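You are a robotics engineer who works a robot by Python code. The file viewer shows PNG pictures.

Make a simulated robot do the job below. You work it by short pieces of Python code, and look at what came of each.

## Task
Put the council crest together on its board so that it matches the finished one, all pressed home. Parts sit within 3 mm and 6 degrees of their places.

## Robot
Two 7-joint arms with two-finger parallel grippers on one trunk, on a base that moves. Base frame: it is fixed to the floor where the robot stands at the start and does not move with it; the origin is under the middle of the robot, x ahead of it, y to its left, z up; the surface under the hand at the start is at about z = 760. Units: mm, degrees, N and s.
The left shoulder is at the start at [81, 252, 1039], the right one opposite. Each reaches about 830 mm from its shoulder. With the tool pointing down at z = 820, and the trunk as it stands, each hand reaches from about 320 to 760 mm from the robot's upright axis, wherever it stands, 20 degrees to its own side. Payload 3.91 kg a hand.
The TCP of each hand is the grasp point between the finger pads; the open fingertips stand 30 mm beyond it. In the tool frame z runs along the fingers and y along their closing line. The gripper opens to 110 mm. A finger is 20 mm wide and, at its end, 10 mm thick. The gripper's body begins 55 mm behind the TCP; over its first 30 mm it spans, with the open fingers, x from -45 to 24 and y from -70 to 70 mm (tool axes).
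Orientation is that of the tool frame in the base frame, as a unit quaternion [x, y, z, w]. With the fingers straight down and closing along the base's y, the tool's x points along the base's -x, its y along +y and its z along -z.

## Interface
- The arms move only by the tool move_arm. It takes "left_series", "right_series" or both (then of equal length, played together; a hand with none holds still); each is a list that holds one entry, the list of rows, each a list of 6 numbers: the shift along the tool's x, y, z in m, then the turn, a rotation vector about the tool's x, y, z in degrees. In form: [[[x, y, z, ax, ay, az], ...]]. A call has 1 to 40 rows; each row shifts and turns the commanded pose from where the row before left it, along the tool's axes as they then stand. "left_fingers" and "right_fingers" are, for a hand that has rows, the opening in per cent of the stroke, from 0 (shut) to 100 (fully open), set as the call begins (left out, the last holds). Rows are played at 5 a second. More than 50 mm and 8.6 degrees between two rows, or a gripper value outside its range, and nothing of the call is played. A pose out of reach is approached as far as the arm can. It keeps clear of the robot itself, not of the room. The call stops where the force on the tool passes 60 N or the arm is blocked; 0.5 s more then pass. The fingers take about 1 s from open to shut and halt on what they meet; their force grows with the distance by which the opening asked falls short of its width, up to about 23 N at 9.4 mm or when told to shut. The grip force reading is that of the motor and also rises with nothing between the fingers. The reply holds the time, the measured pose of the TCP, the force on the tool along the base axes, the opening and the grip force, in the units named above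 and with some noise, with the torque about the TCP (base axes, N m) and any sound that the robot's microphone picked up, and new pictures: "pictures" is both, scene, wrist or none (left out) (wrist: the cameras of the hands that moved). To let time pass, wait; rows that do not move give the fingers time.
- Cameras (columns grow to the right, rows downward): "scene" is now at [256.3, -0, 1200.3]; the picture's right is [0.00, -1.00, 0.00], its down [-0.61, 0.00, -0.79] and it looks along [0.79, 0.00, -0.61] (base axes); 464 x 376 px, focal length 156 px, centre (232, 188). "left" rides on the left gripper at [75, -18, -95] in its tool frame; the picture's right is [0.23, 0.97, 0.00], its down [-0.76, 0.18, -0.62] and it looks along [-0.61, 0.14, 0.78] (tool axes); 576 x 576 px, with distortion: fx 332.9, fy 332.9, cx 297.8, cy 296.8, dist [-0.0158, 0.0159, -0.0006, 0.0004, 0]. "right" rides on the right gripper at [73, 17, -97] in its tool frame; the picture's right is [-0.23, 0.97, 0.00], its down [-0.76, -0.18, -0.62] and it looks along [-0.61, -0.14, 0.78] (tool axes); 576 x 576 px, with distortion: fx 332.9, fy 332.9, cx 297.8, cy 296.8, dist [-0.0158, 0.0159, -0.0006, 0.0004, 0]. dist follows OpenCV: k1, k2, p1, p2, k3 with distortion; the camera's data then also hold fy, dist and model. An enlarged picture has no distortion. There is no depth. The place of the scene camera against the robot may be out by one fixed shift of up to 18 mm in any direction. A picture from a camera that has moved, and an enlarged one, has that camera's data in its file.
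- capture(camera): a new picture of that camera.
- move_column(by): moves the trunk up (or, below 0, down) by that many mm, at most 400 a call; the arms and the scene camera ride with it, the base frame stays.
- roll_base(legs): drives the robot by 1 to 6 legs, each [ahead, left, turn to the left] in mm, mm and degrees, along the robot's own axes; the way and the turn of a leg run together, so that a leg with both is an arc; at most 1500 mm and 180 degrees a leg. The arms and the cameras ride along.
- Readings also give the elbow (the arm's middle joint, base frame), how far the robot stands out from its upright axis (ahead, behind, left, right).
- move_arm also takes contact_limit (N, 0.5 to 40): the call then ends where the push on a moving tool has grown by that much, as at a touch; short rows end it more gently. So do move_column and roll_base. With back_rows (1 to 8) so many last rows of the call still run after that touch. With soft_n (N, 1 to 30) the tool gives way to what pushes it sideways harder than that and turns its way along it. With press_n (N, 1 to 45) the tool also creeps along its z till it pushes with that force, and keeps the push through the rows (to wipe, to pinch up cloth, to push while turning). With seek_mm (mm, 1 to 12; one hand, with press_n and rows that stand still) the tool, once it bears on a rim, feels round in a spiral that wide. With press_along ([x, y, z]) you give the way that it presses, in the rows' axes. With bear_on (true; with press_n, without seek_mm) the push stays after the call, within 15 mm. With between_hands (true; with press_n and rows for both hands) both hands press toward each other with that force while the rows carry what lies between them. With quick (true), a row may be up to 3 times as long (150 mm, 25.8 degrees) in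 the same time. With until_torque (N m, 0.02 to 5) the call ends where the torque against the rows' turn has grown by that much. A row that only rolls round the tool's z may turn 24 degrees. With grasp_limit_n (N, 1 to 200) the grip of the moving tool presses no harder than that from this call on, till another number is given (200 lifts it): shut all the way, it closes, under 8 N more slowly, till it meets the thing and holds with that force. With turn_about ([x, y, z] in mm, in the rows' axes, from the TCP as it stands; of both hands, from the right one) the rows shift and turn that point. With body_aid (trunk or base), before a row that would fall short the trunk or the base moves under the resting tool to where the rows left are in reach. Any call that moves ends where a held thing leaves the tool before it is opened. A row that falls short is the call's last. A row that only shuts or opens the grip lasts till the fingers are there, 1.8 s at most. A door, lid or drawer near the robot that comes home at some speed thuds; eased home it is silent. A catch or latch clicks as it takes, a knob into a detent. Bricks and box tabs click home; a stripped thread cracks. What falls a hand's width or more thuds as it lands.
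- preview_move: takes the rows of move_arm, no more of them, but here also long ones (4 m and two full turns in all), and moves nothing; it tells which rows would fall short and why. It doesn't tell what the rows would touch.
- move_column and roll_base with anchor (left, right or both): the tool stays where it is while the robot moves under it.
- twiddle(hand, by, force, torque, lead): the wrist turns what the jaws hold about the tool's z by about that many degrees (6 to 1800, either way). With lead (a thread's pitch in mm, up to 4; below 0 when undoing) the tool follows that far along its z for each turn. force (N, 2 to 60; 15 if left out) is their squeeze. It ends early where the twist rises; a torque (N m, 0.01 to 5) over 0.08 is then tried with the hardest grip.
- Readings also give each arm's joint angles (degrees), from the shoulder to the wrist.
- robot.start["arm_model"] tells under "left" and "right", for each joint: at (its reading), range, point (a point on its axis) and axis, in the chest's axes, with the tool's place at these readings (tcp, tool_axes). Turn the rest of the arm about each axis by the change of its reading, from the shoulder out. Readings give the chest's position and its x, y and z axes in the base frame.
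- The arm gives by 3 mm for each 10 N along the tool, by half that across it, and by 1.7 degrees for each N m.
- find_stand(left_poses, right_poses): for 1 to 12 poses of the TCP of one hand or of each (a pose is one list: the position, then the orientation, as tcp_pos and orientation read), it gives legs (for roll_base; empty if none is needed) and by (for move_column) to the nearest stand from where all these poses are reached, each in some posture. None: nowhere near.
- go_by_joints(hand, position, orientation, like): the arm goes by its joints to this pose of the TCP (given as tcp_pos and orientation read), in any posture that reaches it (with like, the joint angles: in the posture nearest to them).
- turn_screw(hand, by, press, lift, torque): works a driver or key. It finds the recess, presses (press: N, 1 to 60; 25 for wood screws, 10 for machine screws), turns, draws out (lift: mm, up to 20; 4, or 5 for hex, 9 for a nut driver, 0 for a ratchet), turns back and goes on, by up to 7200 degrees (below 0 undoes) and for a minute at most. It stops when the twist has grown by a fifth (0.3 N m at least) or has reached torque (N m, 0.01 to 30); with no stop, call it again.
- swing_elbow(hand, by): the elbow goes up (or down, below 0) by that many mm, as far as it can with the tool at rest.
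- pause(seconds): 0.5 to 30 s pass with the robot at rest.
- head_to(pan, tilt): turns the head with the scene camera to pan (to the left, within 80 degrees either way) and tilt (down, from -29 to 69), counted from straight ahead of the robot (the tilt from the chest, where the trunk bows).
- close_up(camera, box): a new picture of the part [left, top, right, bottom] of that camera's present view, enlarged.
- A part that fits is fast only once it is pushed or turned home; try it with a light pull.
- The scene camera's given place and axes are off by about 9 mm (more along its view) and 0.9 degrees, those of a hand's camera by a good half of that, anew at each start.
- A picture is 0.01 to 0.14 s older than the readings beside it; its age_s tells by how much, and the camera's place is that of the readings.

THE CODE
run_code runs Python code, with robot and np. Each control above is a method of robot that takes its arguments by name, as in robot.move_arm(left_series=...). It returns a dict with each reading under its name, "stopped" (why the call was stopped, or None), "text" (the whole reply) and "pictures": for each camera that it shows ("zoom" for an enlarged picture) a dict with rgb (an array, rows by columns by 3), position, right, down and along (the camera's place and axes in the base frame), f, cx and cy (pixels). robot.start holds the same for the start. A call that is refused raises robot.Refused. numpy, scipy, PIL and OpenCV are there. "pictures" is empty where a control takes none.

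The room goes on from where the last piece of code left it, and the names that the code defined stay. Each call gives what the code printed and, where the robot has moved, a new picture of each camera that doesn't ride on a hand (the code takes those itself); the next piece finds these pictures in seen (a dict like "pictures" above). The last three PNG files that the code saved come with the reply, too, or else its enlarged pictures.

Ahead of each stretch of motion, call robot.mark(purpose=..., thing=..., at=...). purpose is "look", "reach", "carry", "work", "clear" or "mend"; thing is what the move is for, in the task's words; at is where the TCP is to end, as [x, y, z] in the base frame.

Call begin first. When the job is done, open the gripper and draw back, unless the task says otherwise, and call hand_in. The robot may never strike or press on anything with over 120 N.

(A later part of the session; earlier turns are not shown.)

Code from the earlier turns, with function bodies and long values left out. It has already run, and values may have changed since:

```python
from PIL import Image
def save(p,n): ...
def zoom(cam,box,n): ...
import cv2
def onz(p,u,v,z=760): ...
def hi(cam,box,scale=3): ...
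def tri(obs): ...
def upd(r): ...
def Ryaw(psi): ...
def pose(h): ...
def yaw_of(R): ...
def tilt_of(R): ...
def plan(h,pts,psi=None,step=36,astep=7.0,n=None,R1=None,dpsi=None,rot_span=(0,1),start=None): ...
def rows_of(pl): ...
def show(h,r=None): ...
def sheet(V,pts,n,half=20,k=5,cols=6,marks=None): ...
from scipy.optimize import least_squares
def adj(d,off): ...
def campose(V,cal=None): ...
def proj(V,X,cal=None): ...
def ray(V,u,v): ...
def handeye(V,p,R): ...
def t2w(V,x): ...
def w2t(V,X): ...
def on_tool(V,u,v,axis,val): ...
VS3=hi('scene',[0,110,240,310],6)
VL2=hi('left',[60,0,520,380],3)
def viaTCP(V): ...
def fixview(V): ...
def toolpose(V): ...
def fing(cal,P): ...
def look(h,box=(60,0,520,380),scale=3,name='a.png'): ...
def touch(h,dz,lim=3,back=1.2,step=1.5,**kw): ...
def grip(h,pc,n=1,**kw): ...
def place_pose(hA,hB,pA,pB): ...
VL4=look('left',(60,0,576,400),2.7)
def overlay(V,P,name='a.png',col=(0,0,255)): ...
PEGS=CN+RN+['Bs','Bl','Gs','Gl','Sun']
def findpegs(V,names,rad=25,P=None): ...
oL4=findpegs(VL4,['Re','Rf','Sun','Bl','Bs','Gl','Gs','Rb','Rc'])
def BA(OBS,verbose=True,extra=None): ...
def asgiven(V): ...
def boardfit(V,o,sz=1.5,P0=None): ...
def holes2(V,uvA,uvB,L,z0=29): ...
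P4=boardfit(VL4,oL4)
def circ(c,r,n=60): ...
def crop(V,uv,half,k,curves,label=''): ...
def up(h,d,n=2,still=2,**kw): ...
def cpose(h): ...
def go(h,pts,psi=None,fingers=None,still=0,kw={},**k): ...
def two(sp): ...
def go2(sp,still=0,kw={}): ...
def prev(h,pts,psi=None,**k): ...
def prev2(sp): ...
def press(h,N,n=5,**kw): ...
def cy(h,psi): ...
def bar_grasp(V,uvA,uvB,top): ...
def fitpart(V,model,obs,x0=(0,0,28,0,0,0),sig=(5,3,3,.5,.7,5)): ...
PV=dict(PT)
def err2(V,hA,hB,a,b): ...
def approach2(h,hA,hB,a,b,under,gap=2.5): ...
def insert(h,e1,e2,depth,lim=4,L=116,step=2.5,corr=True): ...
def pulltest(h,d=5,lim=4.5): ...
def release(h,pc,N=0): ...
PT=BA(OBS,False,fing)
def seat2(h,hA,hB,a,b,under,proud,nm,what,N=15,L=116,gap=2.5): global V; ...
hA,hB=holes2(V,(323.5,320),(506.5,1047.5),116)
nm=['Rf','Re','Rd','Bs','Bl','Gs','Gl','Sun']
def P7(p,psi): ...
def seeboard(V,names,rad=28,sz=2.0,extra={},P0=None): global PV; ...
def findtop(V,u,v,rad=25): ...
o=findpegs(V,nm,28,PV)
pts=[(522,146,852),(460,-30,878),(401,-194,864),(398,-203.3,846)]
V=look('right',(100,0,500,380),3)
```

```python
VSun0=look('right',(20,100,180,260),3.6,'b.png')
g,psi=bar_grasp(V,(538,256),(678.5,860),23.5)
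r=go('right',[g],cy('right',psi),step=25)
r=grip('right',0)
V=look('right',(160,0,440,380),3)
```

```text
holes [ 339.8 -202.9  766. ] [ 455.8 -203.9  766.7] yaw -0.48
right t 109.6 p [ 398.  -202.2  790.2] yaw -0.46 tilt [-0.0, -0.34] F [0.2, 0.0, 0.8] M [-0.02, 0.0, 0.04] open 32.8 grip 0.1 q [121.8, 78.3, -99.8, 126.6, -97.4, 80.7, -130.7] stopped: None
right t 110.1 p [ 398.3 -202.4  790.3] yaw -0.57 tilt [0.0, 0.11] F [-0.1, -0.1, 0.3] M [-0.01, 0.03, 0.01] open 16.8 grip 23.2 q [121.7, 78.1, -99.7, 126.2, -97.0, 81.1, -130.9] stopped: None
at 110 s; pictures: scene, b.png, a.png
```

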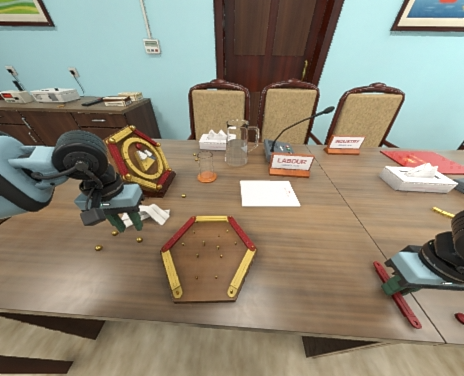

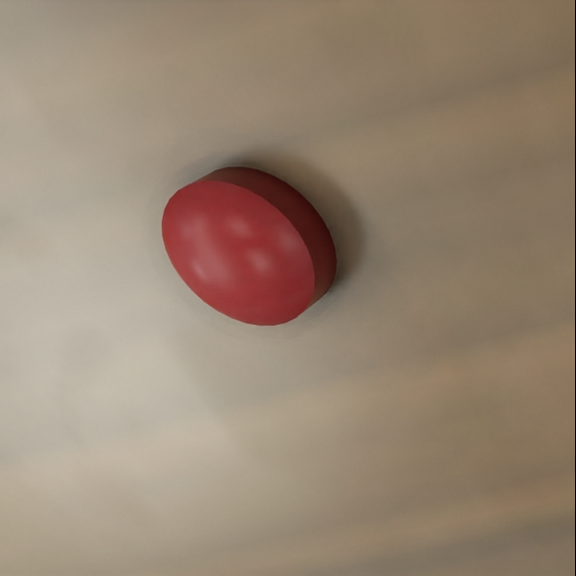

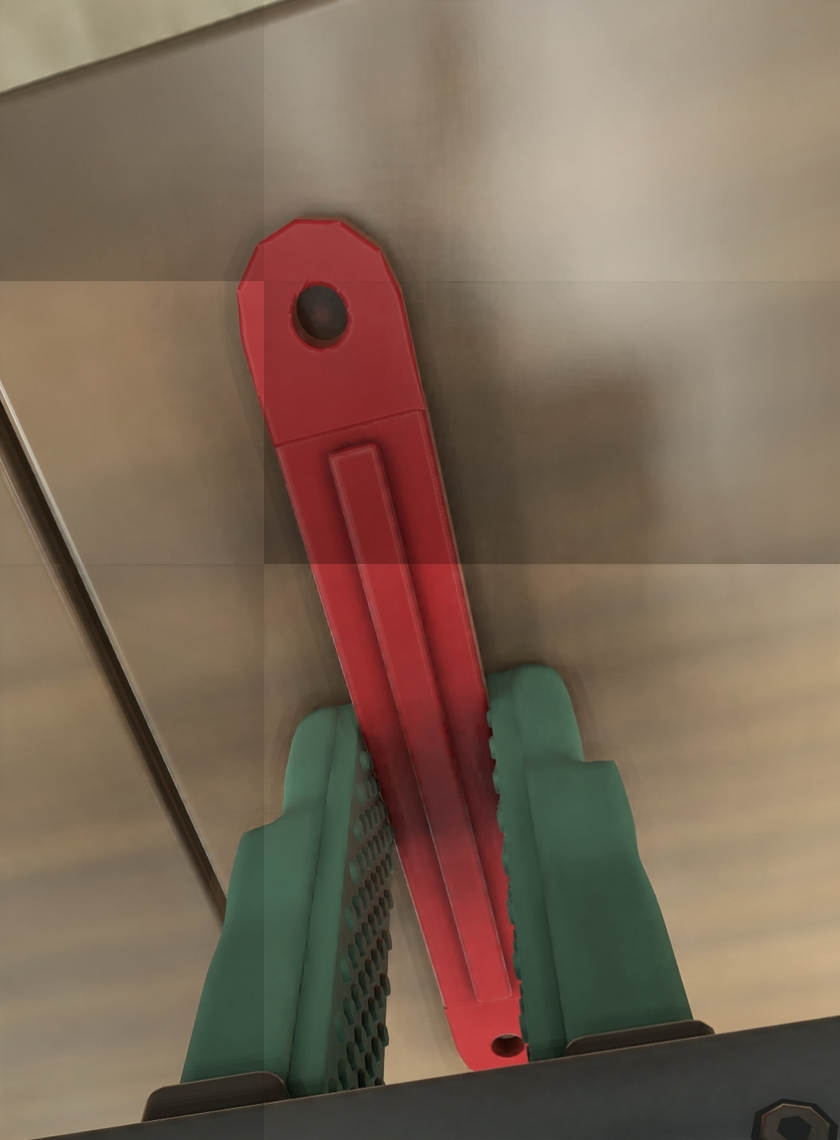

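```python
hA,hB=holes2(V,(321,316),(507,1045.5),116); print(hA,hB)
PT.update({k:PV[k] for k in PEGS})
xy,psi=place_pose(hA,hB,PT['Cb'],PT['Ca']); print(xy,psi)
robot.mark(purpose='carry',thing='red bar to the bottom side',at=[xy[0],xy[1],808])
pts=[(398,-195,836),(385,10,872),(xy[0]+1,xy[1]-9,857),(xy[0],xy[1],836)]
def reach_ok(h,pts,psi,**k):
    t=robot.preview_move(**{h+'_series':[rows_of(plan(h,pts,psi,start=cpose(h),**k))]})['text']
    if 'every row is in reach' not in t: print(t); return False
    return True
if reach_ok('right',pts+[(xy[0],xy[1],803)],psi,rot_span=(0.05,0.9)):
    r=go('right',pts,psi,still=1,rot_span=(0.05,0.95))
    V=look('right',(0,0,576,400),2.4)
    nm=['Ra','Rb','Rf','Bs','Bl','Gs','Gl','Sun']
    seeboard(V,nm,P0=PT); err2(V,hA,hB,'Cb','Ca')
    overlay(V,{**PV,'hA':t2w(V,hA),'hB':t2w(V,hB)})
```

```text
[58.3  0.1 22.9] [-57.7  -0.4  22.9]
[367.4 226.3] -85.56200215167631
right t 113.8 p [368.7 225.8 837.6] yaw -85.54 tilt [0.08, -0.08] F [0.9, 0.4, -0.3] M [-0.01, -0.01, -0.03] open 16.8 grip 23.0 q [127.1, 2.8, -95.0, 107.2, -88.0, 84.4, 9.5] stopped: None
board shift [-2.75, 2.15, 1.05, 0.06, 0.01, -0.17] res {'Ra': [0.4, -0.3], 'Rb': [0.0, -0.2], 'Rf': [-0.2, 0.9], 'Bs': [0.9, 0.4], 'Bl': [-0.1, -0.2], 'Gs': [-0.3, -0.0], 'Gl': [-0.4, -0.3]}
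peg minus hole (tool): [ 3.4 -3.6 22.4] [ 3.2 -4.  22.2]
Ca (np.float64(764.5), np.float64(761.8)); Cb (np.float64(623.3), np.float64(210.4)); Cf (np.float64(1176.1), np.float64(858.7)); Ra (np.float64(873.8), np.float64(595.8)); Rb (np.float64(847.6), np.float64(383.5)); Rf (np.float64(1252.0), np.float64(702.3)); Bs (np.float64(1107.3), np.float64(589.4)); Bl (np.float64(1242.8), np.float64(543.7)); Gs (np.float64(1153.9), np.float64(283.3)); Gl (np.float64(1374.3), np.float64(337.9)); hA (np.float64(640.7), np.float64(252.7)); hB (np.float64(789.5), np.float64(836.3));
at 114 s; pictures: scene, a.png
```

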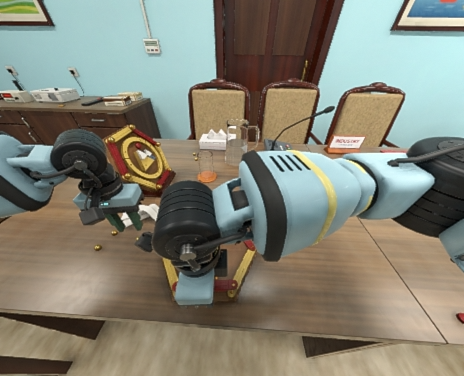

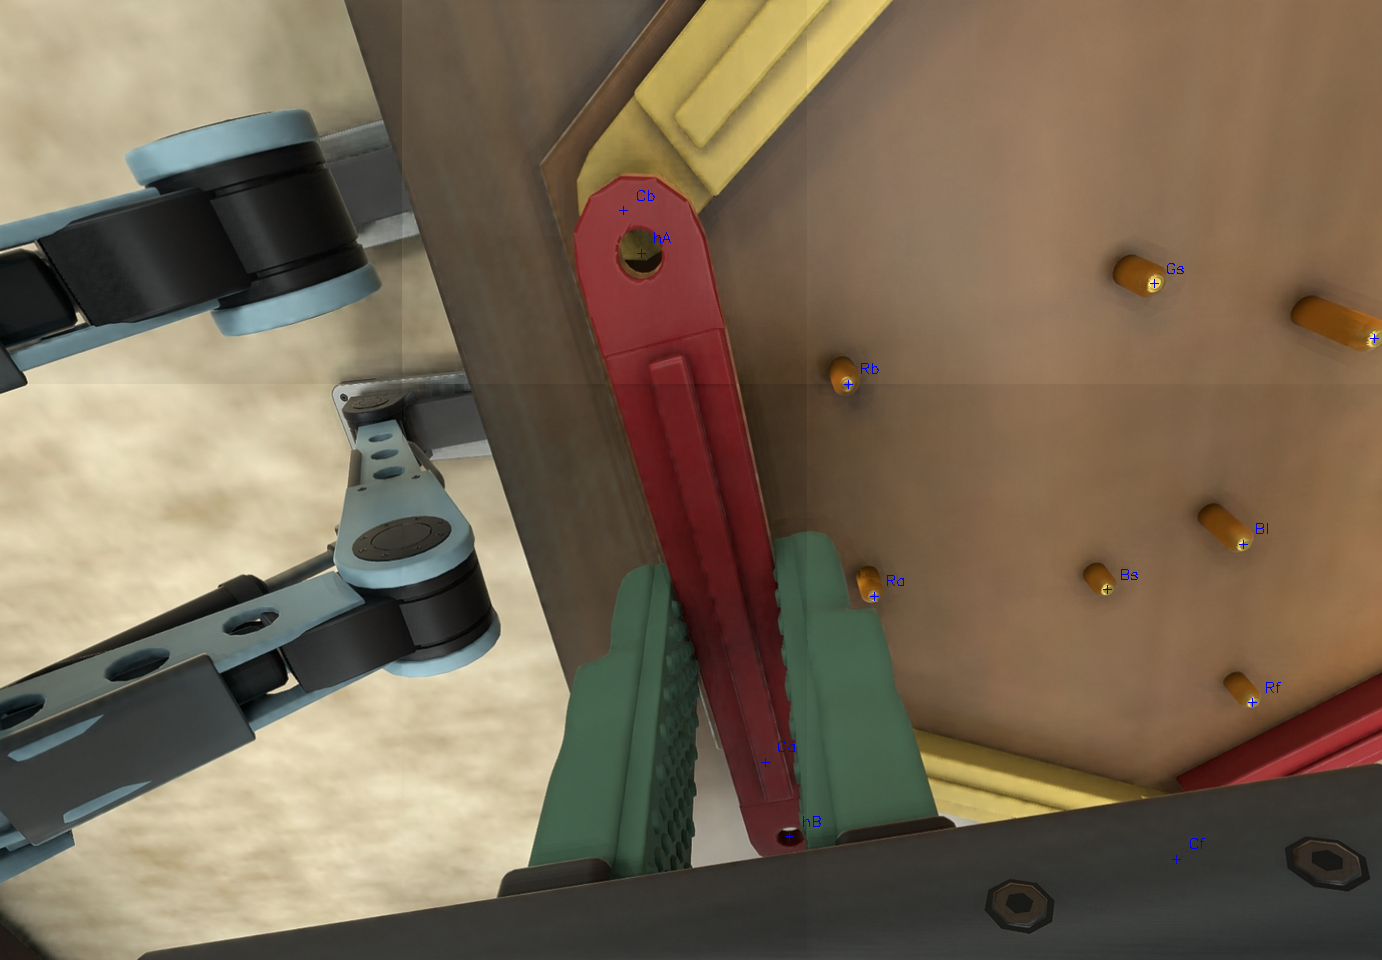

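```python
ok=seat2('right',hA,hB,'Cb','Ca',4.8,6,nm,'bottom red bar',gap=3)
```

```text
right t 115.0 p [364.  231.3 821.5] yaw -85.54 tilt [0.09, -0.24] F [0.8, 0.3, 0.2] M [0.01, 0.0, 0.02] open 16.8 grip 22.7 q [125.8, 1.9, -96.5, 107.1, -89.7, 83.4, 10.3] stopped: None
board shift [-0.39, 1.94, -0.7, 0.05, 0.02, 0.03] res {'Ra': [0.3, -0.2], 'Rb': [-0.1, -0.4], 'Rf': [-0.3, 0.4], 'Bs': [1.1, 0.6], 'Bl': [0.0, -0.2], 'Gs': [-0.6, -0.0]}
peg minus hole (tool): [-0.5  0.4  6.8] [-0.6  0.1  6.9]
right t 117.5 p [364.1 229.6 807. ] yaw -86.03 tilt [0.0, 0.0] F [-0.6, 0.8, 0.7] M [0.05, -0.01, -0.03] open 16.8 grip 23.0 q [125.2, 1.9, -98.2, 107.1, -91.0, 81.6, 11.0] stopped: stopped in row 9 (right hand): the force on the tool changed by as much as was asked; the commanded pose now lies on the row's line, as far along as the tool got
   sank 14.5
board shift [0.24, -1.74, -1.62, 0.04, 0.04, -0.05] res {'Ra': [-0.2, -0.5], 'Rb': [-0.0, -0.4], 'Bs': [1.0, 0.4], 'Bl': [0.1, 0.3], 'Gs': [-0.6, 0.2]}
peg minus hole (tool): [-0.6  0.  -5.9] [-0.7  0.6 -6.2]
right t 118.8 p [364.  229.7 806.8] yaw -86.03 tilt [-0.08, 0.08] F [-0.8, -2.4, 16.7] M [-0.1, 0.03, 0.01] open 16.8 grip 23.1 q [125.1, 1.8, -98.2, 107.0, -91.1, 81.7, 10.9] stopped: None
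board shift [-0.08, 0.11, -0.09, 0.03, 0.02, 0.01] res {'Ra': [0.2, -0.3], 'Rb': [-0.1, -0.3], 'Bs': [0.8, 0.5], 'Bl': [-0.3, 0.3], 'Gs': [-0.4, -0.1]}
peg minus hole (tool): [-0.6  0.  -6.1] [-0.8  0.6 -6.4]
at 119 s; pictures: scene, a.png
```

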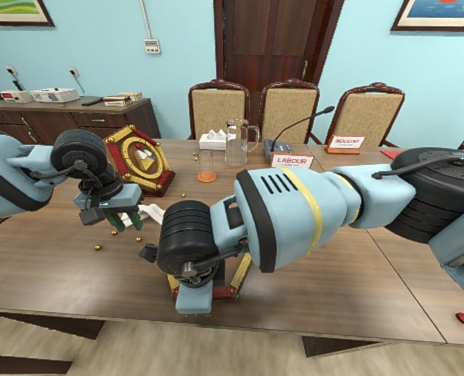

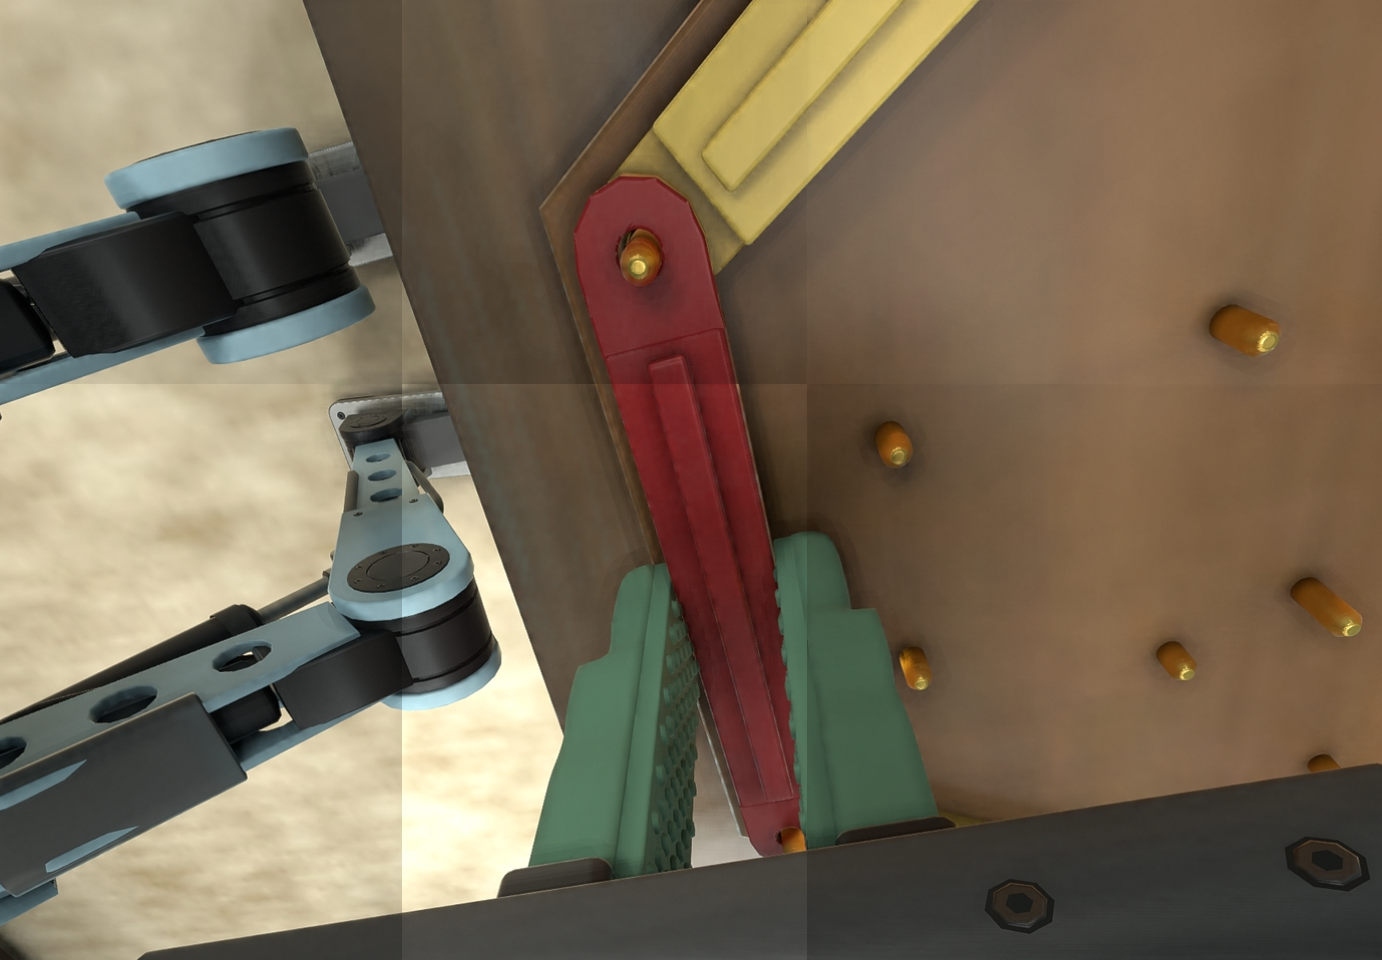

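```python
PT.update({k:PV[k] for k in PEGS})
robot.mark(purpose='clear',thing='bottom red bar',at=[364,224,850])
r=release('right',31,16)
sunxy=onz(VSun0,245,245,764); print('sun',sunxy)
robot.mark(purpose='reach',thing='red sun',at=[sunxy[0],sunxy[1],790])
pts=[(364,224,852),(360,-40,880),(sunxy[0],sunxy[1]+9,864),(sunxy[0],sunxy[1],846)]
if reach_ok('right',pts,-25): r=go('right',pts,-25,fingers=36,still=1)
VSun1=look('right',(220,130,380,290),3.6,'b.png')
VC=look('left',(60,0,576,380),2.7,None)
VC6=look('left',(254,144,350,240),6,'c.png')
VC7=look('left',(432,160,528,256),6,None)
ims=[cv2.resize(VC7['rgb'],(400,400)),crop(VL2,(304,314),100,2,[]),crop(VL2,(237,739),100,2,[]),crop(VS3,(859,502),50,4,[])]
Image.fromarray(np.hstack(ims)).save('a.png')
```

```text
right t 119.5 p [364.1 229.9 806.9] yaw -85.95 tilt [-0.16, -0.01] F [0.5, 0.8, 0.5] M [-0.04, -0.01, 0.01] open 33.8 grip 0.1 q [125.1, 1.8, -98.2, 107.1, -91.1, 81.7, 11.1] stopped: None
sun [ 351.3 -310.9  764. ]
right t 123.7 p [ 350.6 -311.2  848.7] yaw -25.07 tilt [0.11, -0.02] F [0.5, 0.6, 0.4] M [-0.02, 0.01, -0.01] open 39.9 grip 0.1 q [123.0, 97.9, -89.1, 125.0, -90.0, 90.2, -128.0] stopped: None
at 124 s; pictures: scene, b.png, c.png, a.png
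```

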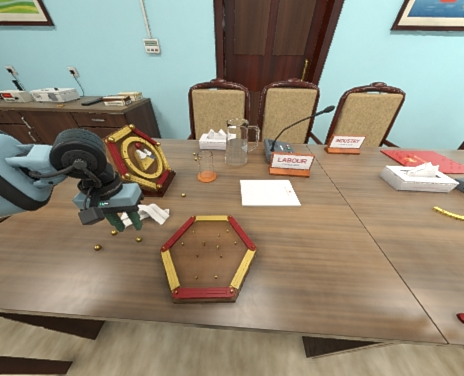

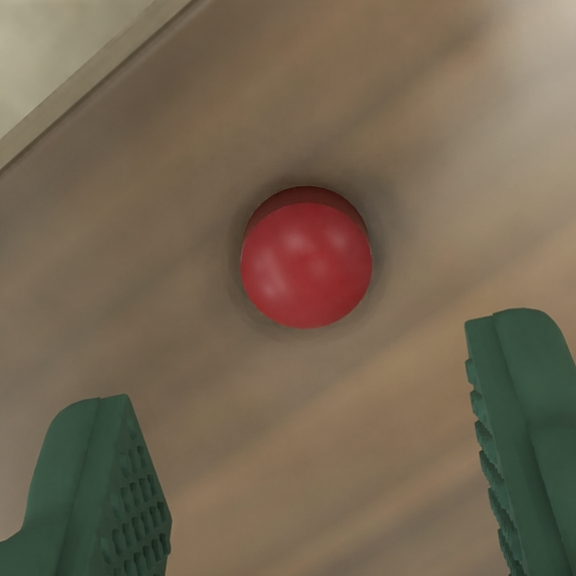

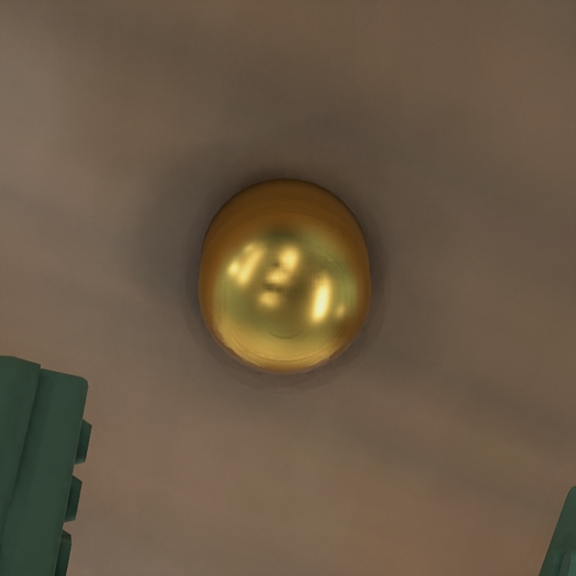

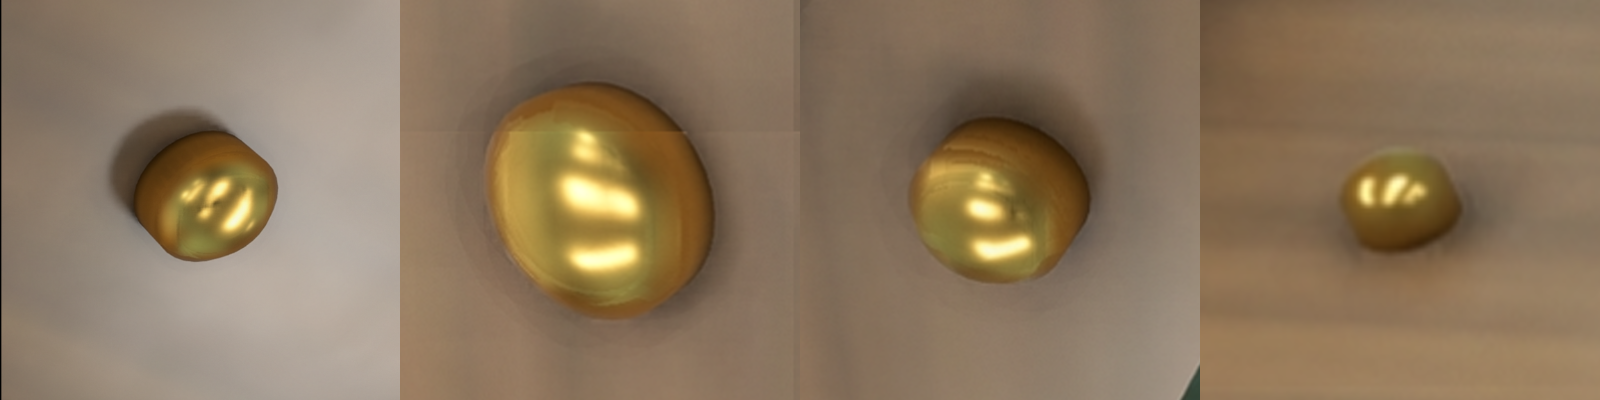

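```python
def seg(V,uv,half,kind='gold'):
    u,v=int(uv[0]),int(uv[1]); u0,v0=max(0,u-half),max(0,v-half)
    w=cv2.GaussianBlur(V['rgb'][v0:v+half,u0:u+half].astype(np.float32),(0,0),0.8)
    if kind=='gold': S=(w[...,0]-w[...,2])/(w[...,0]+8)
    else: S=(w[...,0]-w[...,1])/(w[...,0]+8)
    bg=np.median(np.r_[S[0],S[-1],S[:,0],S[:,-1]]); fg=np.percentile(S[half//2:-half//2,half//2:-half//2],85)
    m=(S>(bg+fg)/2).astype(np.uint8); m=cv2.morphologyEx(m,cv2.MORPH_OPEN,np.ones((3,3),np.uint8))
    n,lab,st,ce=cv2.connectedComponentsWithStats(m); i=1+np.argmax(st[1:,4])
    return cv2.convexHull(np.argwhere(lab==i)[:,::-1].astype(np.int32))[:,0]+[u0,v0]
def dome(c,R,hc,hd):
    P=[circ(c,R,48),circ(np.array(c)+[0,0,hc],R,48)]
    for t in np.linspace(0.15,np.pi/2,9): P.append(circ(np.array(c)+[0,0,hc+hd*np.sin(t)],R*np.cos(t),48))
    return np.vstack(P)
DIRS=np.array([[np.cos(a),np.sin(a)] for a in np.linspace(0,2*np.pi,32,endpoint=False)])
def sup(P): return (np.asarray(P,float)@DIRS.T).max(0)
def hullc(V,X): return cv2.convexHull(proj(V,X).astype(np.float32))[:,0]
def drawh(V,uv,half,k,hs):
    u,v=uv; im=crop(V,uv,half,k,[])
    for P,col in hs: cv2.polylines(im,[np.round((np.asarray(P,float)-[u-half,v-half])*k*16).astype(np.int32)],True,col,1,cv2.LINE_AA,4)
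    return cv2.resize(im,(400,400))
capobs=[(VC6,(285,277),150),(VC7,(297,282),150),(VL2,(304,314),90),(VL2,(237,739),70)]
hs=[seg(*c) for c in capobs]
def f(x):
    return np.concatenate([sup(proj(V_,dome([x[3+2*i],x[4+2*i],757.6],*x[:3])))-sup(hs[i])-0.4 for i,(V_,_,_) in enumerate(capobs)])
s=least_squares(f,np.r_[8,6,5,np.concatenate([onz(V_,*uv,762)[:2] for V_,uv,_ in capobs])],loss='soft_l1'); print(s.x,np.sqrt(np.mean(s.fun**2))); CAP=s.x[:3]; capxy=s.x[3:].reshape(-1,2)
ims=[drawh(V_,uv,h_,3,[(hs[i],(0,255,0)),(hullc(V_,dome([*capxy[i],757.6],*CAP)),(0,0,255))]) for i,(V_,uv,h_) in enumerate(capobs)]
sunobs=[(VSun0,(248,246),130),(VSun1,(306,257),120)]; hs2=[seg(*c,'red') for c in sunobs]
s=least_squares(lambda x:np.concatenate([sup(proj(V_,dome([x[3+2*i],x[4+2*i],757.6],*x[:3])))-sup(hs2[i])-0.4 for i,(V_,_,_) in enumerate(sunobs)]),np.r_[10,7,3,351,-311,351,-311],loss='soft_l1'); print(s.x,np.sqrt(np.mean(s.fun**2))); SUN=s.x[:3]; sunp=s.x[3:].reshape(-1,2)
ims2=[drawh(V_,uv,h_,3,[(hs2[i],(0,255,0)),(hullc(V_,dome([*sunp[i],757.6],*SUN)),(0,0,255))]) for i,(V_,uv,h_) in enumerate(sunobs)]
Image.fromarray(np.vstack([np.hstack(ims[:3]),np.hstack(ims[3:]+ims2)])).save('a.png')
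```

```text
[  7.9   6.6   5.  491.3 448.6 460.3 547.6 492.2 447.9 509.1 531.7] 0.630140324171023
[  10.4    7.5    0.8  352.2 -312.   352.1 -312.2] 0.5092944451282023
at 124 s; pictures: a.png
```

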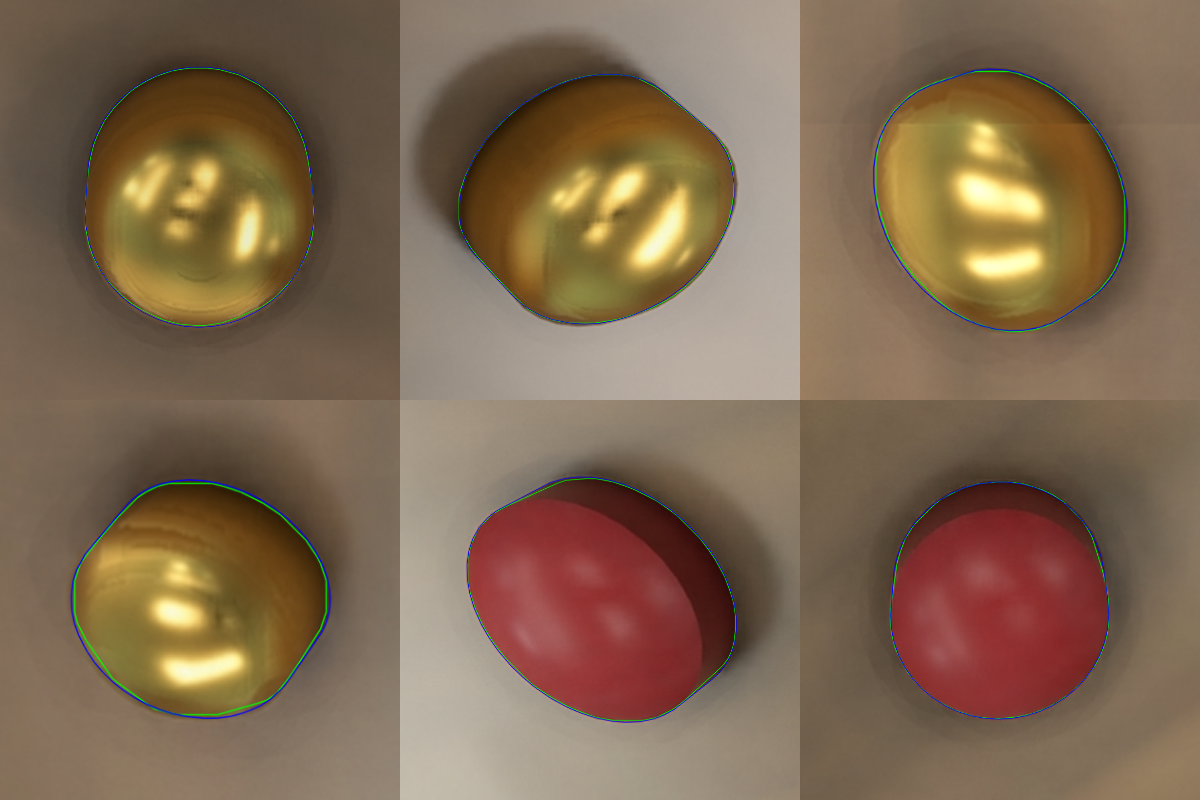

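```python
CAP=np.array([7.95,6.6,5.0]); TAB=757.6
robot.mark(purpose='reach',thing='gold cap',at=[491.3,448.6,791.5])
r=go('left',[(491.3,448.6,791.6)],cy('left',6),step=22,still=1)
r=grip('left',0)
VG=look('left',(240,170,336,266),6,'a.png')
```

```text
left t 125.1 p [491.8 446.7 792.1] yaw 6.19 tilt [0.34, 0.13] F [0.1, -0.5, 0.2] M [0.01, -0.01, 0.02] open 33.0 grip 0.1 q [110.6, 57.1, -83.0, 110.3, -97.8, 88.5, -120.9] stopped: None
left t 125.9 p [492.8 447.9 794.1] yaw 6.19 tilt [0.34, 0.13] F [0.0, -0.6, -0.1] M [-0.03, -0.02, 0.0] open 14.4 grip 23.3 q [110.7, 57.1, -83.0, 110.3, -97.7, 88.6, -120.9] stopped: None
at 126 s; pictures: scene, a.png
```

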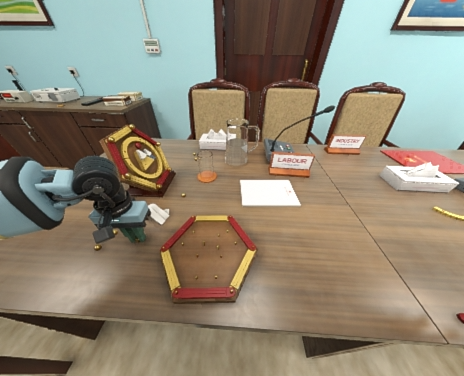

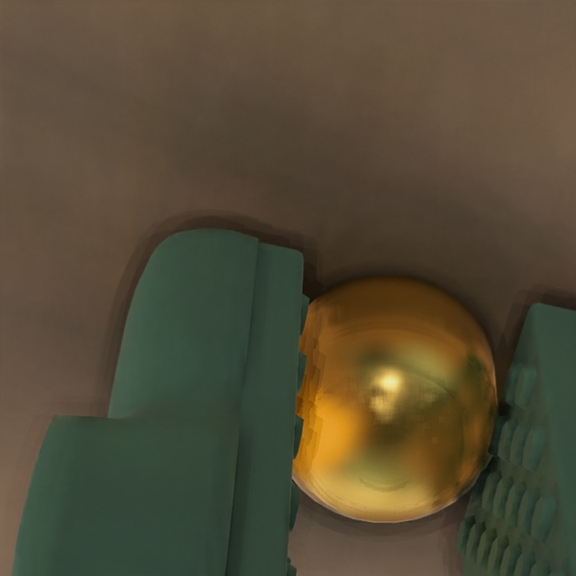

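```python
def seg_held(V,kind='gold'):
    w=cv2.GaussianBlur(V['rgb'].astype(np.float32),(0,0),0.8)
    S=(w[...,0]-w[...,2])/(w[...,0]+8) if kind=='gold' else (w[...,0]-w[...,1])/(w[...,0]+8)
    thr=0.52 if kind=='gold' else 0.38
    m=cv2.morphologyEx((S>thr).astype(np.uint8),cv2.MORPH_OPEN,np.ones((5,5),np.uint8))
    n,lab,st,ce=cv2.connectedComponentsWithStats(m); i=1+np.argmax(st[1:,4])
    return cv2.convexHull(np.argwhere(lab==i)[:,::-1].astype(np.int32))[:,0]
def held_round(V,shape,kind='gold',z0=34.2,name='a.png',y0=0.3):
    hl=seg_held(V,kind); ang=np.degrees(np.arctan2(DIRS[:,1],DIRS[:,0]))
    use=(np.abs(np.abs(ang)-90)<=46)
    mod=lambda x:t2w(V,dome([0,0,0],*shape)*[1,1,-1]+x)
    s=least_squares(lambda x:np.r_[((sup(proj(V,mod(x)))-sup(hl)-0.5)[use])/1.0,(x[1]-y0)/0.3,(x[2]-z0)/1.0],[0,0,z0],loss='soft_l1')
    print('held at',np.round(s.x,2),'rms',round(float(np.sqrt(np.mean(s.fun[:-2]**2))),2))
    im=V['rgb'].copy(); cv2.polylines(im,[hl],True,(0,255,0),1); cv2.polylines(im,[np.round(hullc(V,mod(s.x))).astype(np.int32)],True,(0,0,255),1)
    if name: Image.fromarray(im).save(name)
    return s.x
hc=held_round(VG,CAP)
print(w2t(VG,np.array([491.3,448.6,757.6])),VG['given']['position']-VG['position'])
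```

```text
held at [-1.1  0.1 36.5] rms 0.85
[ 1.3  1.1 36.5] [ 1.1  0.5 -0.2]
at 126 s; pictures: a.png
```

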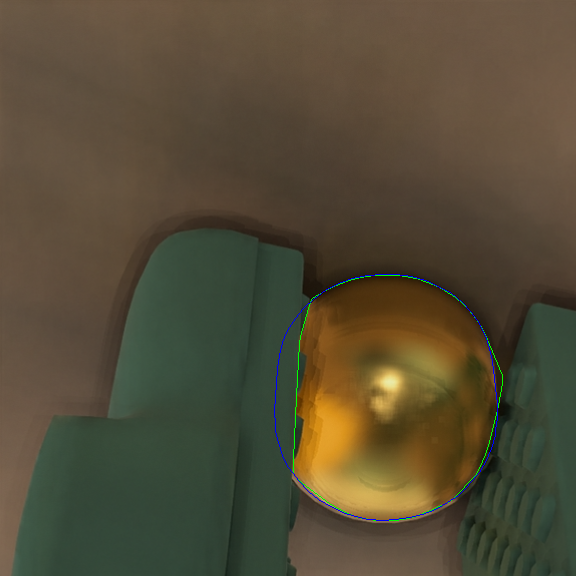

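```python
def over1(hc,P,psi,gap): 
    o=Ryaw(psi).apply(hc); return np.array([P[0]-o[0],P[1]-o[1],P[2]+hc[2]+gap])
g=over1(hc,PT['Cc'],5,22)
robot.mark(purpose='carry',thing='gold cap to the left corner peg',at=[g[0],g[1],822])
r=go('left',[(490,441,840),(472,395,866),g],5,still=1,step=28)
V=look('left',(0,0,576,400),2.4)
nm=['Cc','Rc','Rb','Rd','Gs','Gl','Cb','Cd']
seeboard(V,nm,P0=PT); print(w2t(V,PV['Cc'])-hc)
overlay(V,{**PV,'h':t2w(V,hc)})
```

```text
left t 127.9 p [454.9 351.5 847.9] yaw 5.16 tilt [0.23, -0.1] F [0.0, 0.6, -0.5] M [-0.01, 0.0, 0.03] open 14.4 grip 23.2 q [115.4, 46.4, -81.0, 118.6, -93.5, 95.2, -103.2] stopped: None
board shift [0.25, 0.56, 2.11, 0.01, -0.02, 0.23] res {'Cc': [-0.4, 0.3], 'Rc': [0.4, -0.3], 'Rd': [0.4, -0.5], 'Gs': [0.2, 0.1], 'Gl': [-0.6, 0.3]}
[-0.2  1.2 19.6]
Cc (np.float64(734.2), np.float64(514.5)); Cd (np.float64(431.6), np.float64(803.2)); Rc (np.float64(515.2), np.float64(516.5)); Rd (np.float64(406.5), np.float64(642.3)); Gs (np.float64(285.0), np.float64(299.6)); Gl (np.float64(204.3), np.float64(467.5)); Sun (np.float64(74.1), np.float64(521.1)); h (np.float64(729.5), np.float64(557.3));
at 128 s; pictures: scene, a.png
```

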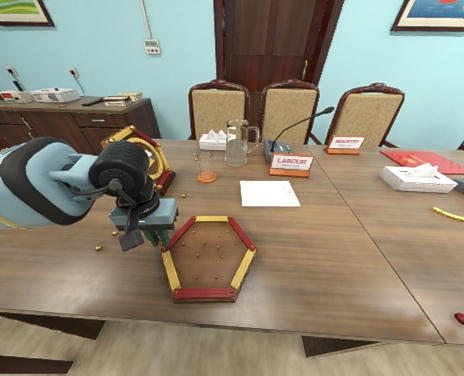

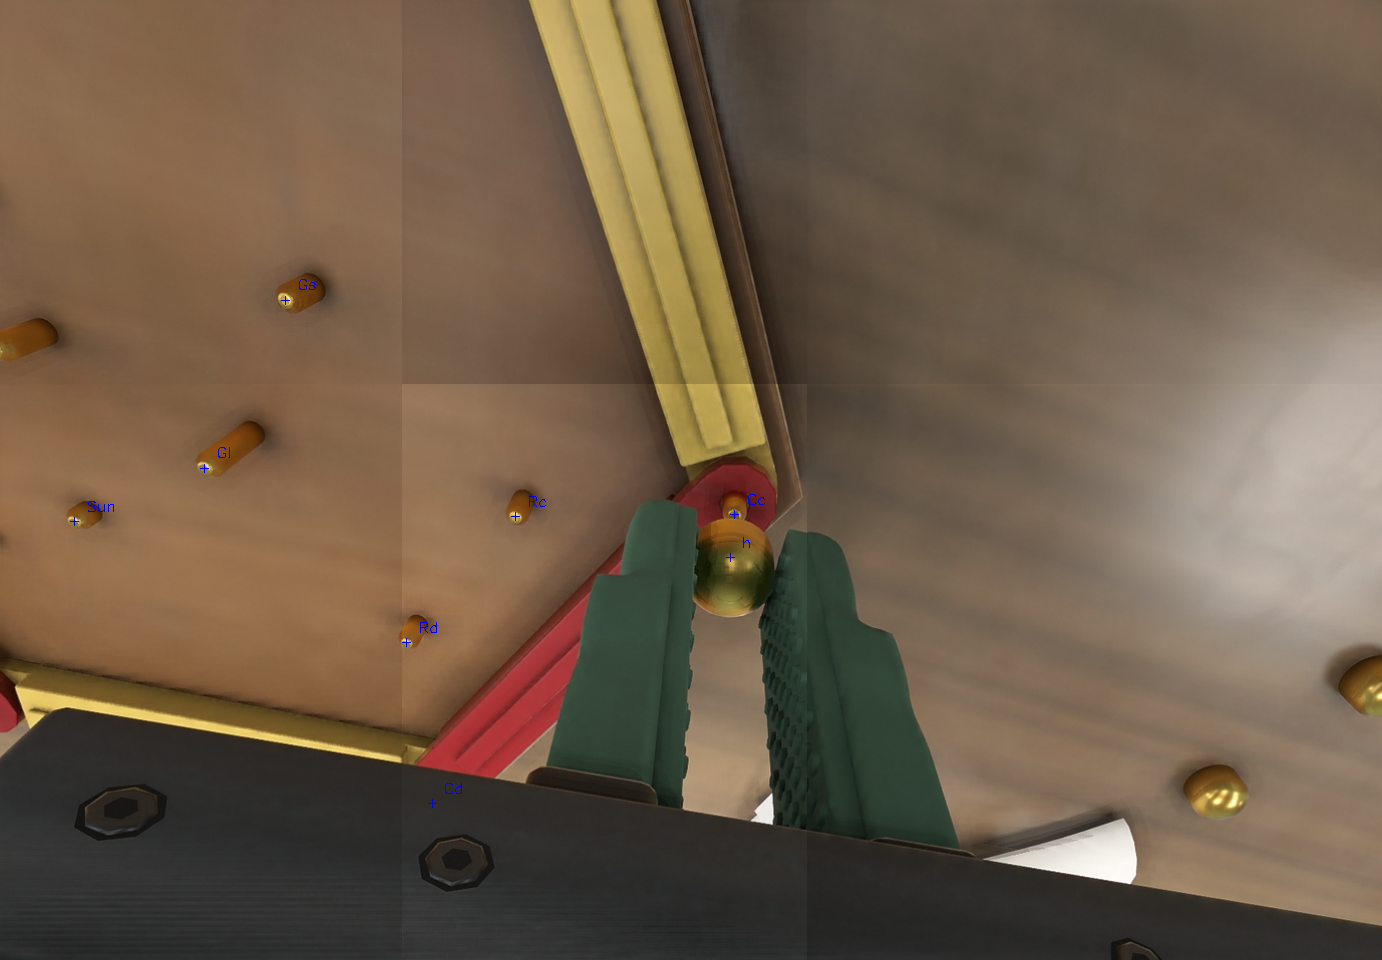

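```python
def approach1(h,hc,a,gap=2.5,dpsi=0):
    psi=yaw_of(pose(h)[1])+dpsi; g=over1(hc,PV[a],psi,gap)
    return go(h,[g],cy(h,psi),still=1,step=9)
def err1(V,hc,a):
    e=w2t(V,PV[a])-hc; print('peg tip minus hole mouth (tool):',e); return e
approach1('left',hc,'Cc')
nm.remove('Cc')
V=look('left',(0,0,576,400),2.4); seeboard(V,nm); e=err1(V,hc,'Cc')
a=zoom('scene',[140,222,190,262],'b.png')
if np.hypot(*e[:2])<1.8:
    insert('left',e,e,e[2]+6+4,lim=3,L=0,step=1.2)
    V=look('left',(0,0,576,400),2.4); seeboard(V,nm,sz=4); e=err1(V,hc,'Cc')
    a=zoom('scene',[140,222,190,262],'c.png')
```

```text
left t 129.0 p [454.5 352.1 830. ] yaw 5.16 tilt [0.23, 0.01] F [0.1, 0.1, -0.7] M [0.0, -0.02, 0.02] open 14.4 grip 23.1 q [113.5, 46.6, -82.0, 118.7, -95.7, 93.7, -103.3] stopped: None
board shift [0.54, 0.37, -0.12, 0.01, -0.01, -0.07] res {'Rc': [0.2, -0.2], 'Rd': [0.1, -0.4], 'Gs': [0.3, 0.1], 'Gl': [-0.6, 0.3]}
peg tip minus hole mouth (tool): [-1.4  0.8  1.8]
left t 131.4 p [455.3 353.1 821.9] yaw 5.16 tilt [0.34, 0.02] F [-1.4, -0.2, -2.2] M [-0.07, 0.02, 0.01] open 14.4 grip 23.2 q [112.6, 46.7, -82.3, 118.3, -96.6, 93.0, -103.8] stopped: stopped in row 9 (left hand): the force on the tool changed by as much as was asked; the commanded pose now lies on the row's line, as far along as the tool got
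   sank 8.1
board shift [-0.4, -0.06, -0.34, 0.01, -0.01, -0.09] res {'Rc': [0.2, -0.1], 'Rd': [0.1, -0.4], 'Gs': [0.2, 0.1], 'Gl': [-0.4, 0.2]}
peg tip minus hole mouth (tool): [-0.3 -0.1 -6. ]
at 131 s; pictures: scene, b.png, a.png, c.png
```

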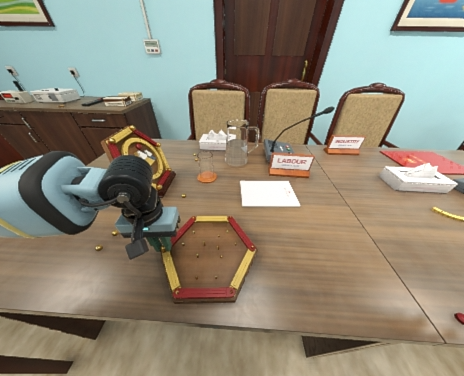

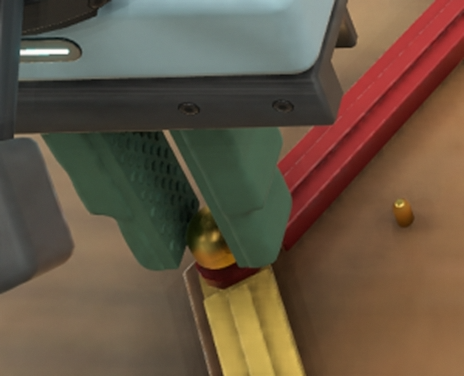

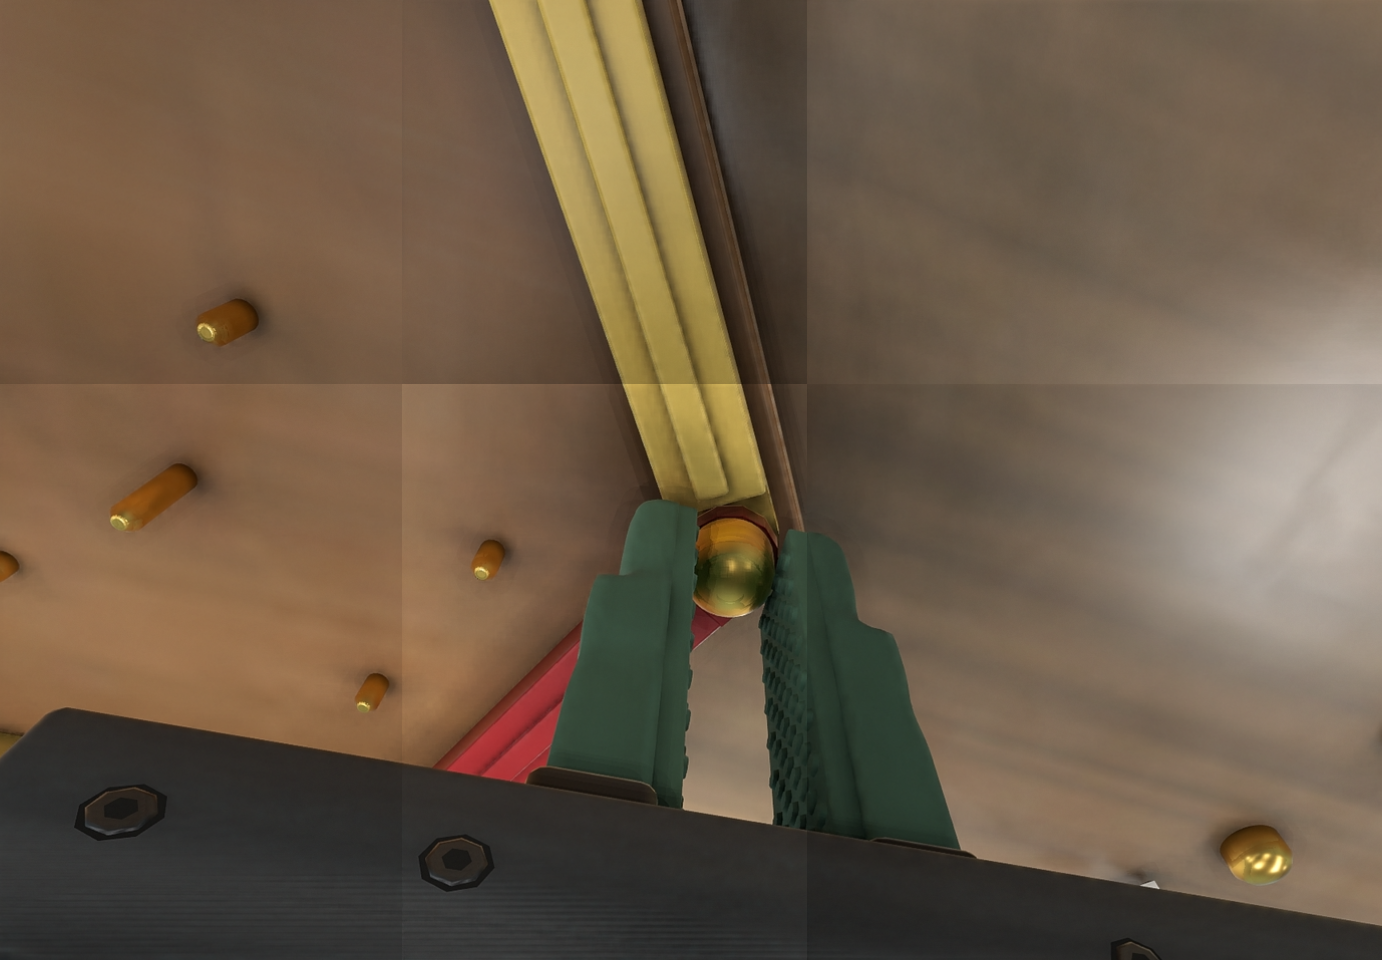

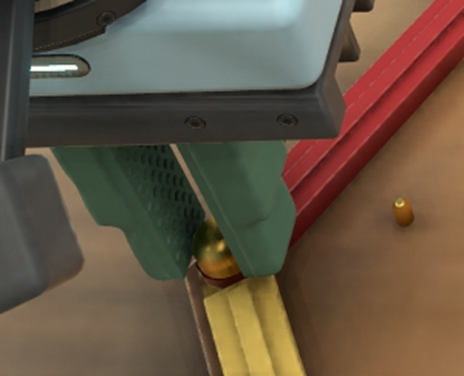

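```python
robot.mark(purpose='work',thing='press the left cap home and try it',at=[455.3,353,821])
r=press('left',20,6)
V=look('left',(0,0,576,400),2.4,None); seeboard(V,nm,sz=4); e=err1(V,hc,'Cc')
r=pulltest('left',4,lim=4)
V=look('left',(0,0,576,400),2.4); seeboard(V,nm,sz=4); e=err1(V,hc,'Cc')
```

```text
left t 132.7 p [456.5 352.9 819.2] yaw 5.05 tilt [0.37, -0.56] F [-2.7, -1.2, 22.2] M [-0.06, 0.09, -0.01] open 14.4 grip 22.7 q [112.2, 46.8, -82.4, 118.2, -97.4, 92.6, -104.0] stopped: None
board shift [0.65, -0.23, -0.5, 0.02, -0.02, -0.18] res {'Rc': [0.3, -0.2], 'Rd': [0.2, -0.6], 'Gs': [0.3, 0.3], 'Gl': [-0.8, 0.3]}
peg tip minus hole mouth (tool): [ 0.2 -0.1 -8.2]
left t 134.1 p [456.7 352.9 819.1] yaw 5.16 tilt [0.23, -0.1] F [-0.4, 0.6, 3.1] M [-0.05, -0.04, 0.04] open 14.3 grip 22.6 q [112.2, 46.7, -82.3, 118.3, -97.2, 92.8, -103.9] stopped: None
left t 135.7 p [456.7 354.4 821.6] yaw 5.16 tilt [0.23, -0.1] F [-0.9, -0.4, -0.9] M [-0.04, 0.05, 0.02] open 14.3 grip 23.0 q [112.5, 46.6, -82.1, 118.0, -96.7, 93.2, -104.1] stopped: None
   pull: rose 2.5 mean F [-0.97, -1.07, -0.44]
board shift [-0.28, 1.19, 0.36, 0.02, -0.02, 0.14] res {'Rc': [0.2, -0.1], 'Rd': [0.0, -0.7], 'Gs': [0.4, 0.1], 'Gl': [-0.7, 0.5]}
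peg tip minus hole mouth (tool): [ 0.8 -0.4 -6.3]
at 136 s; pictures: scene, a.png
```

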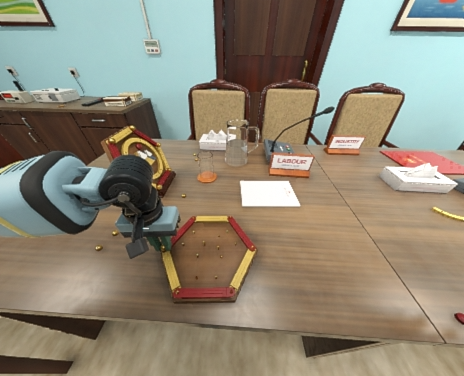

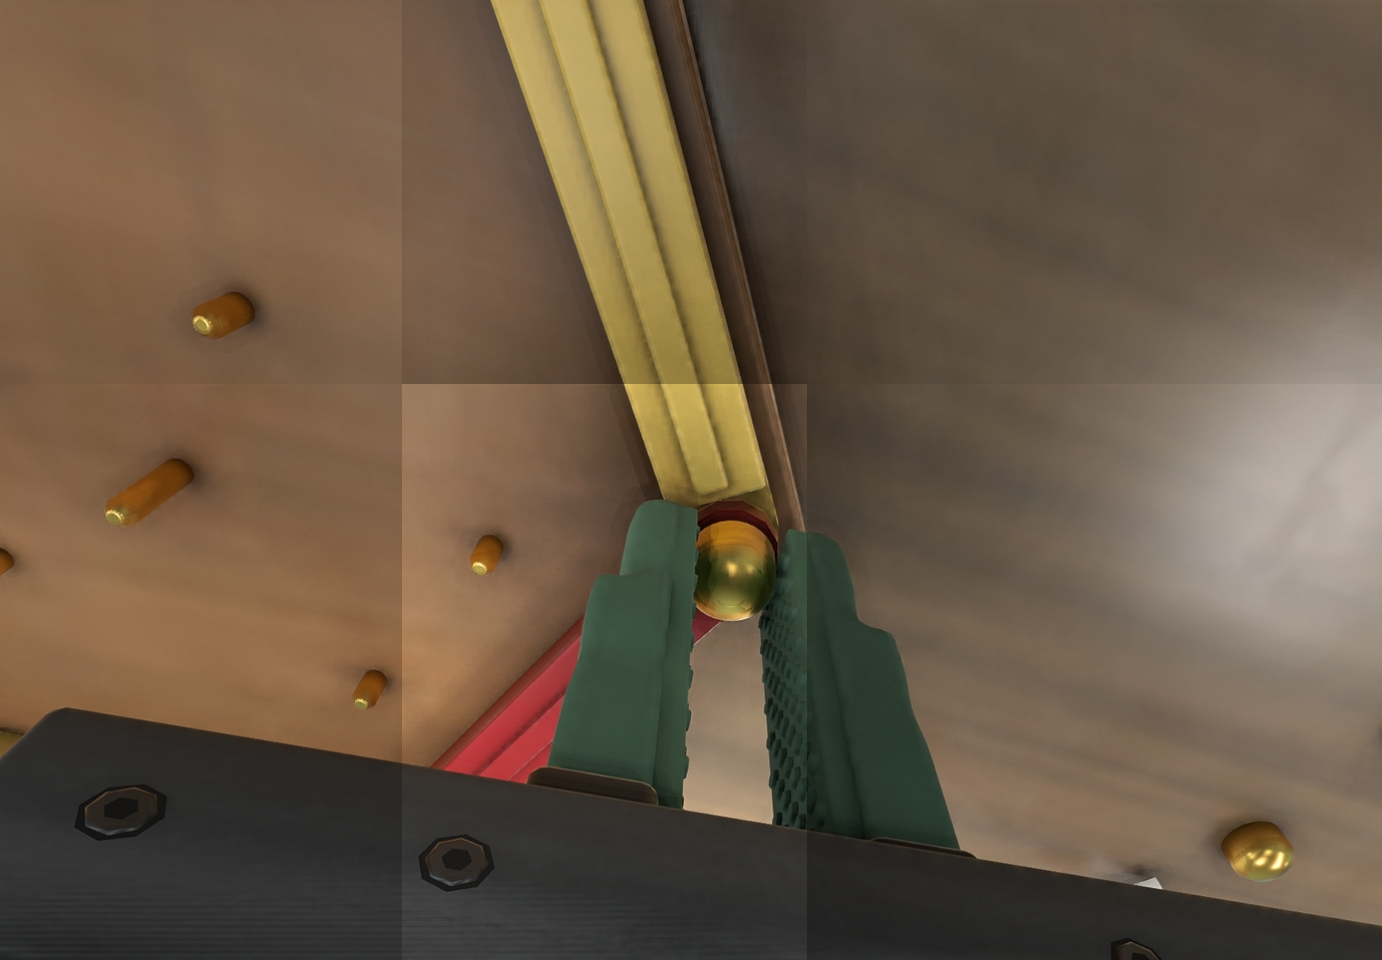

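```python
VG2=look('left',(240,170,336,266),6,None)
for d in([0,0,0],[0,0,-1],[0,0,-2],[-1,0,0]):
    hl=hullc(VG2,t2w(VG2,dome([0,0,0],*CAP)*[1,1,-1]+hc+d)); print(d,hl.min(0),hl.max(0))
Image.fromarray(np.hstack([crop(VG,(385,400),150,2,[]),crop(VG2,(385,400),150,2,[])])).save('a.png')
a=zoom('scene',[145,232,185,264],'b.png')
```

```text
[0, 0, 0] [274.1 273.6] [496.9 519.9]
[0, 0, -1] [273.6 279.6] [497.7 527.1]
[0, 0, -2] [273.1 285.7] [498.4 534.5]
[-1, 0, 0] [271.2 286.3] [493.2 531.3]
at 136 s; pictures: a.png, b.png
```

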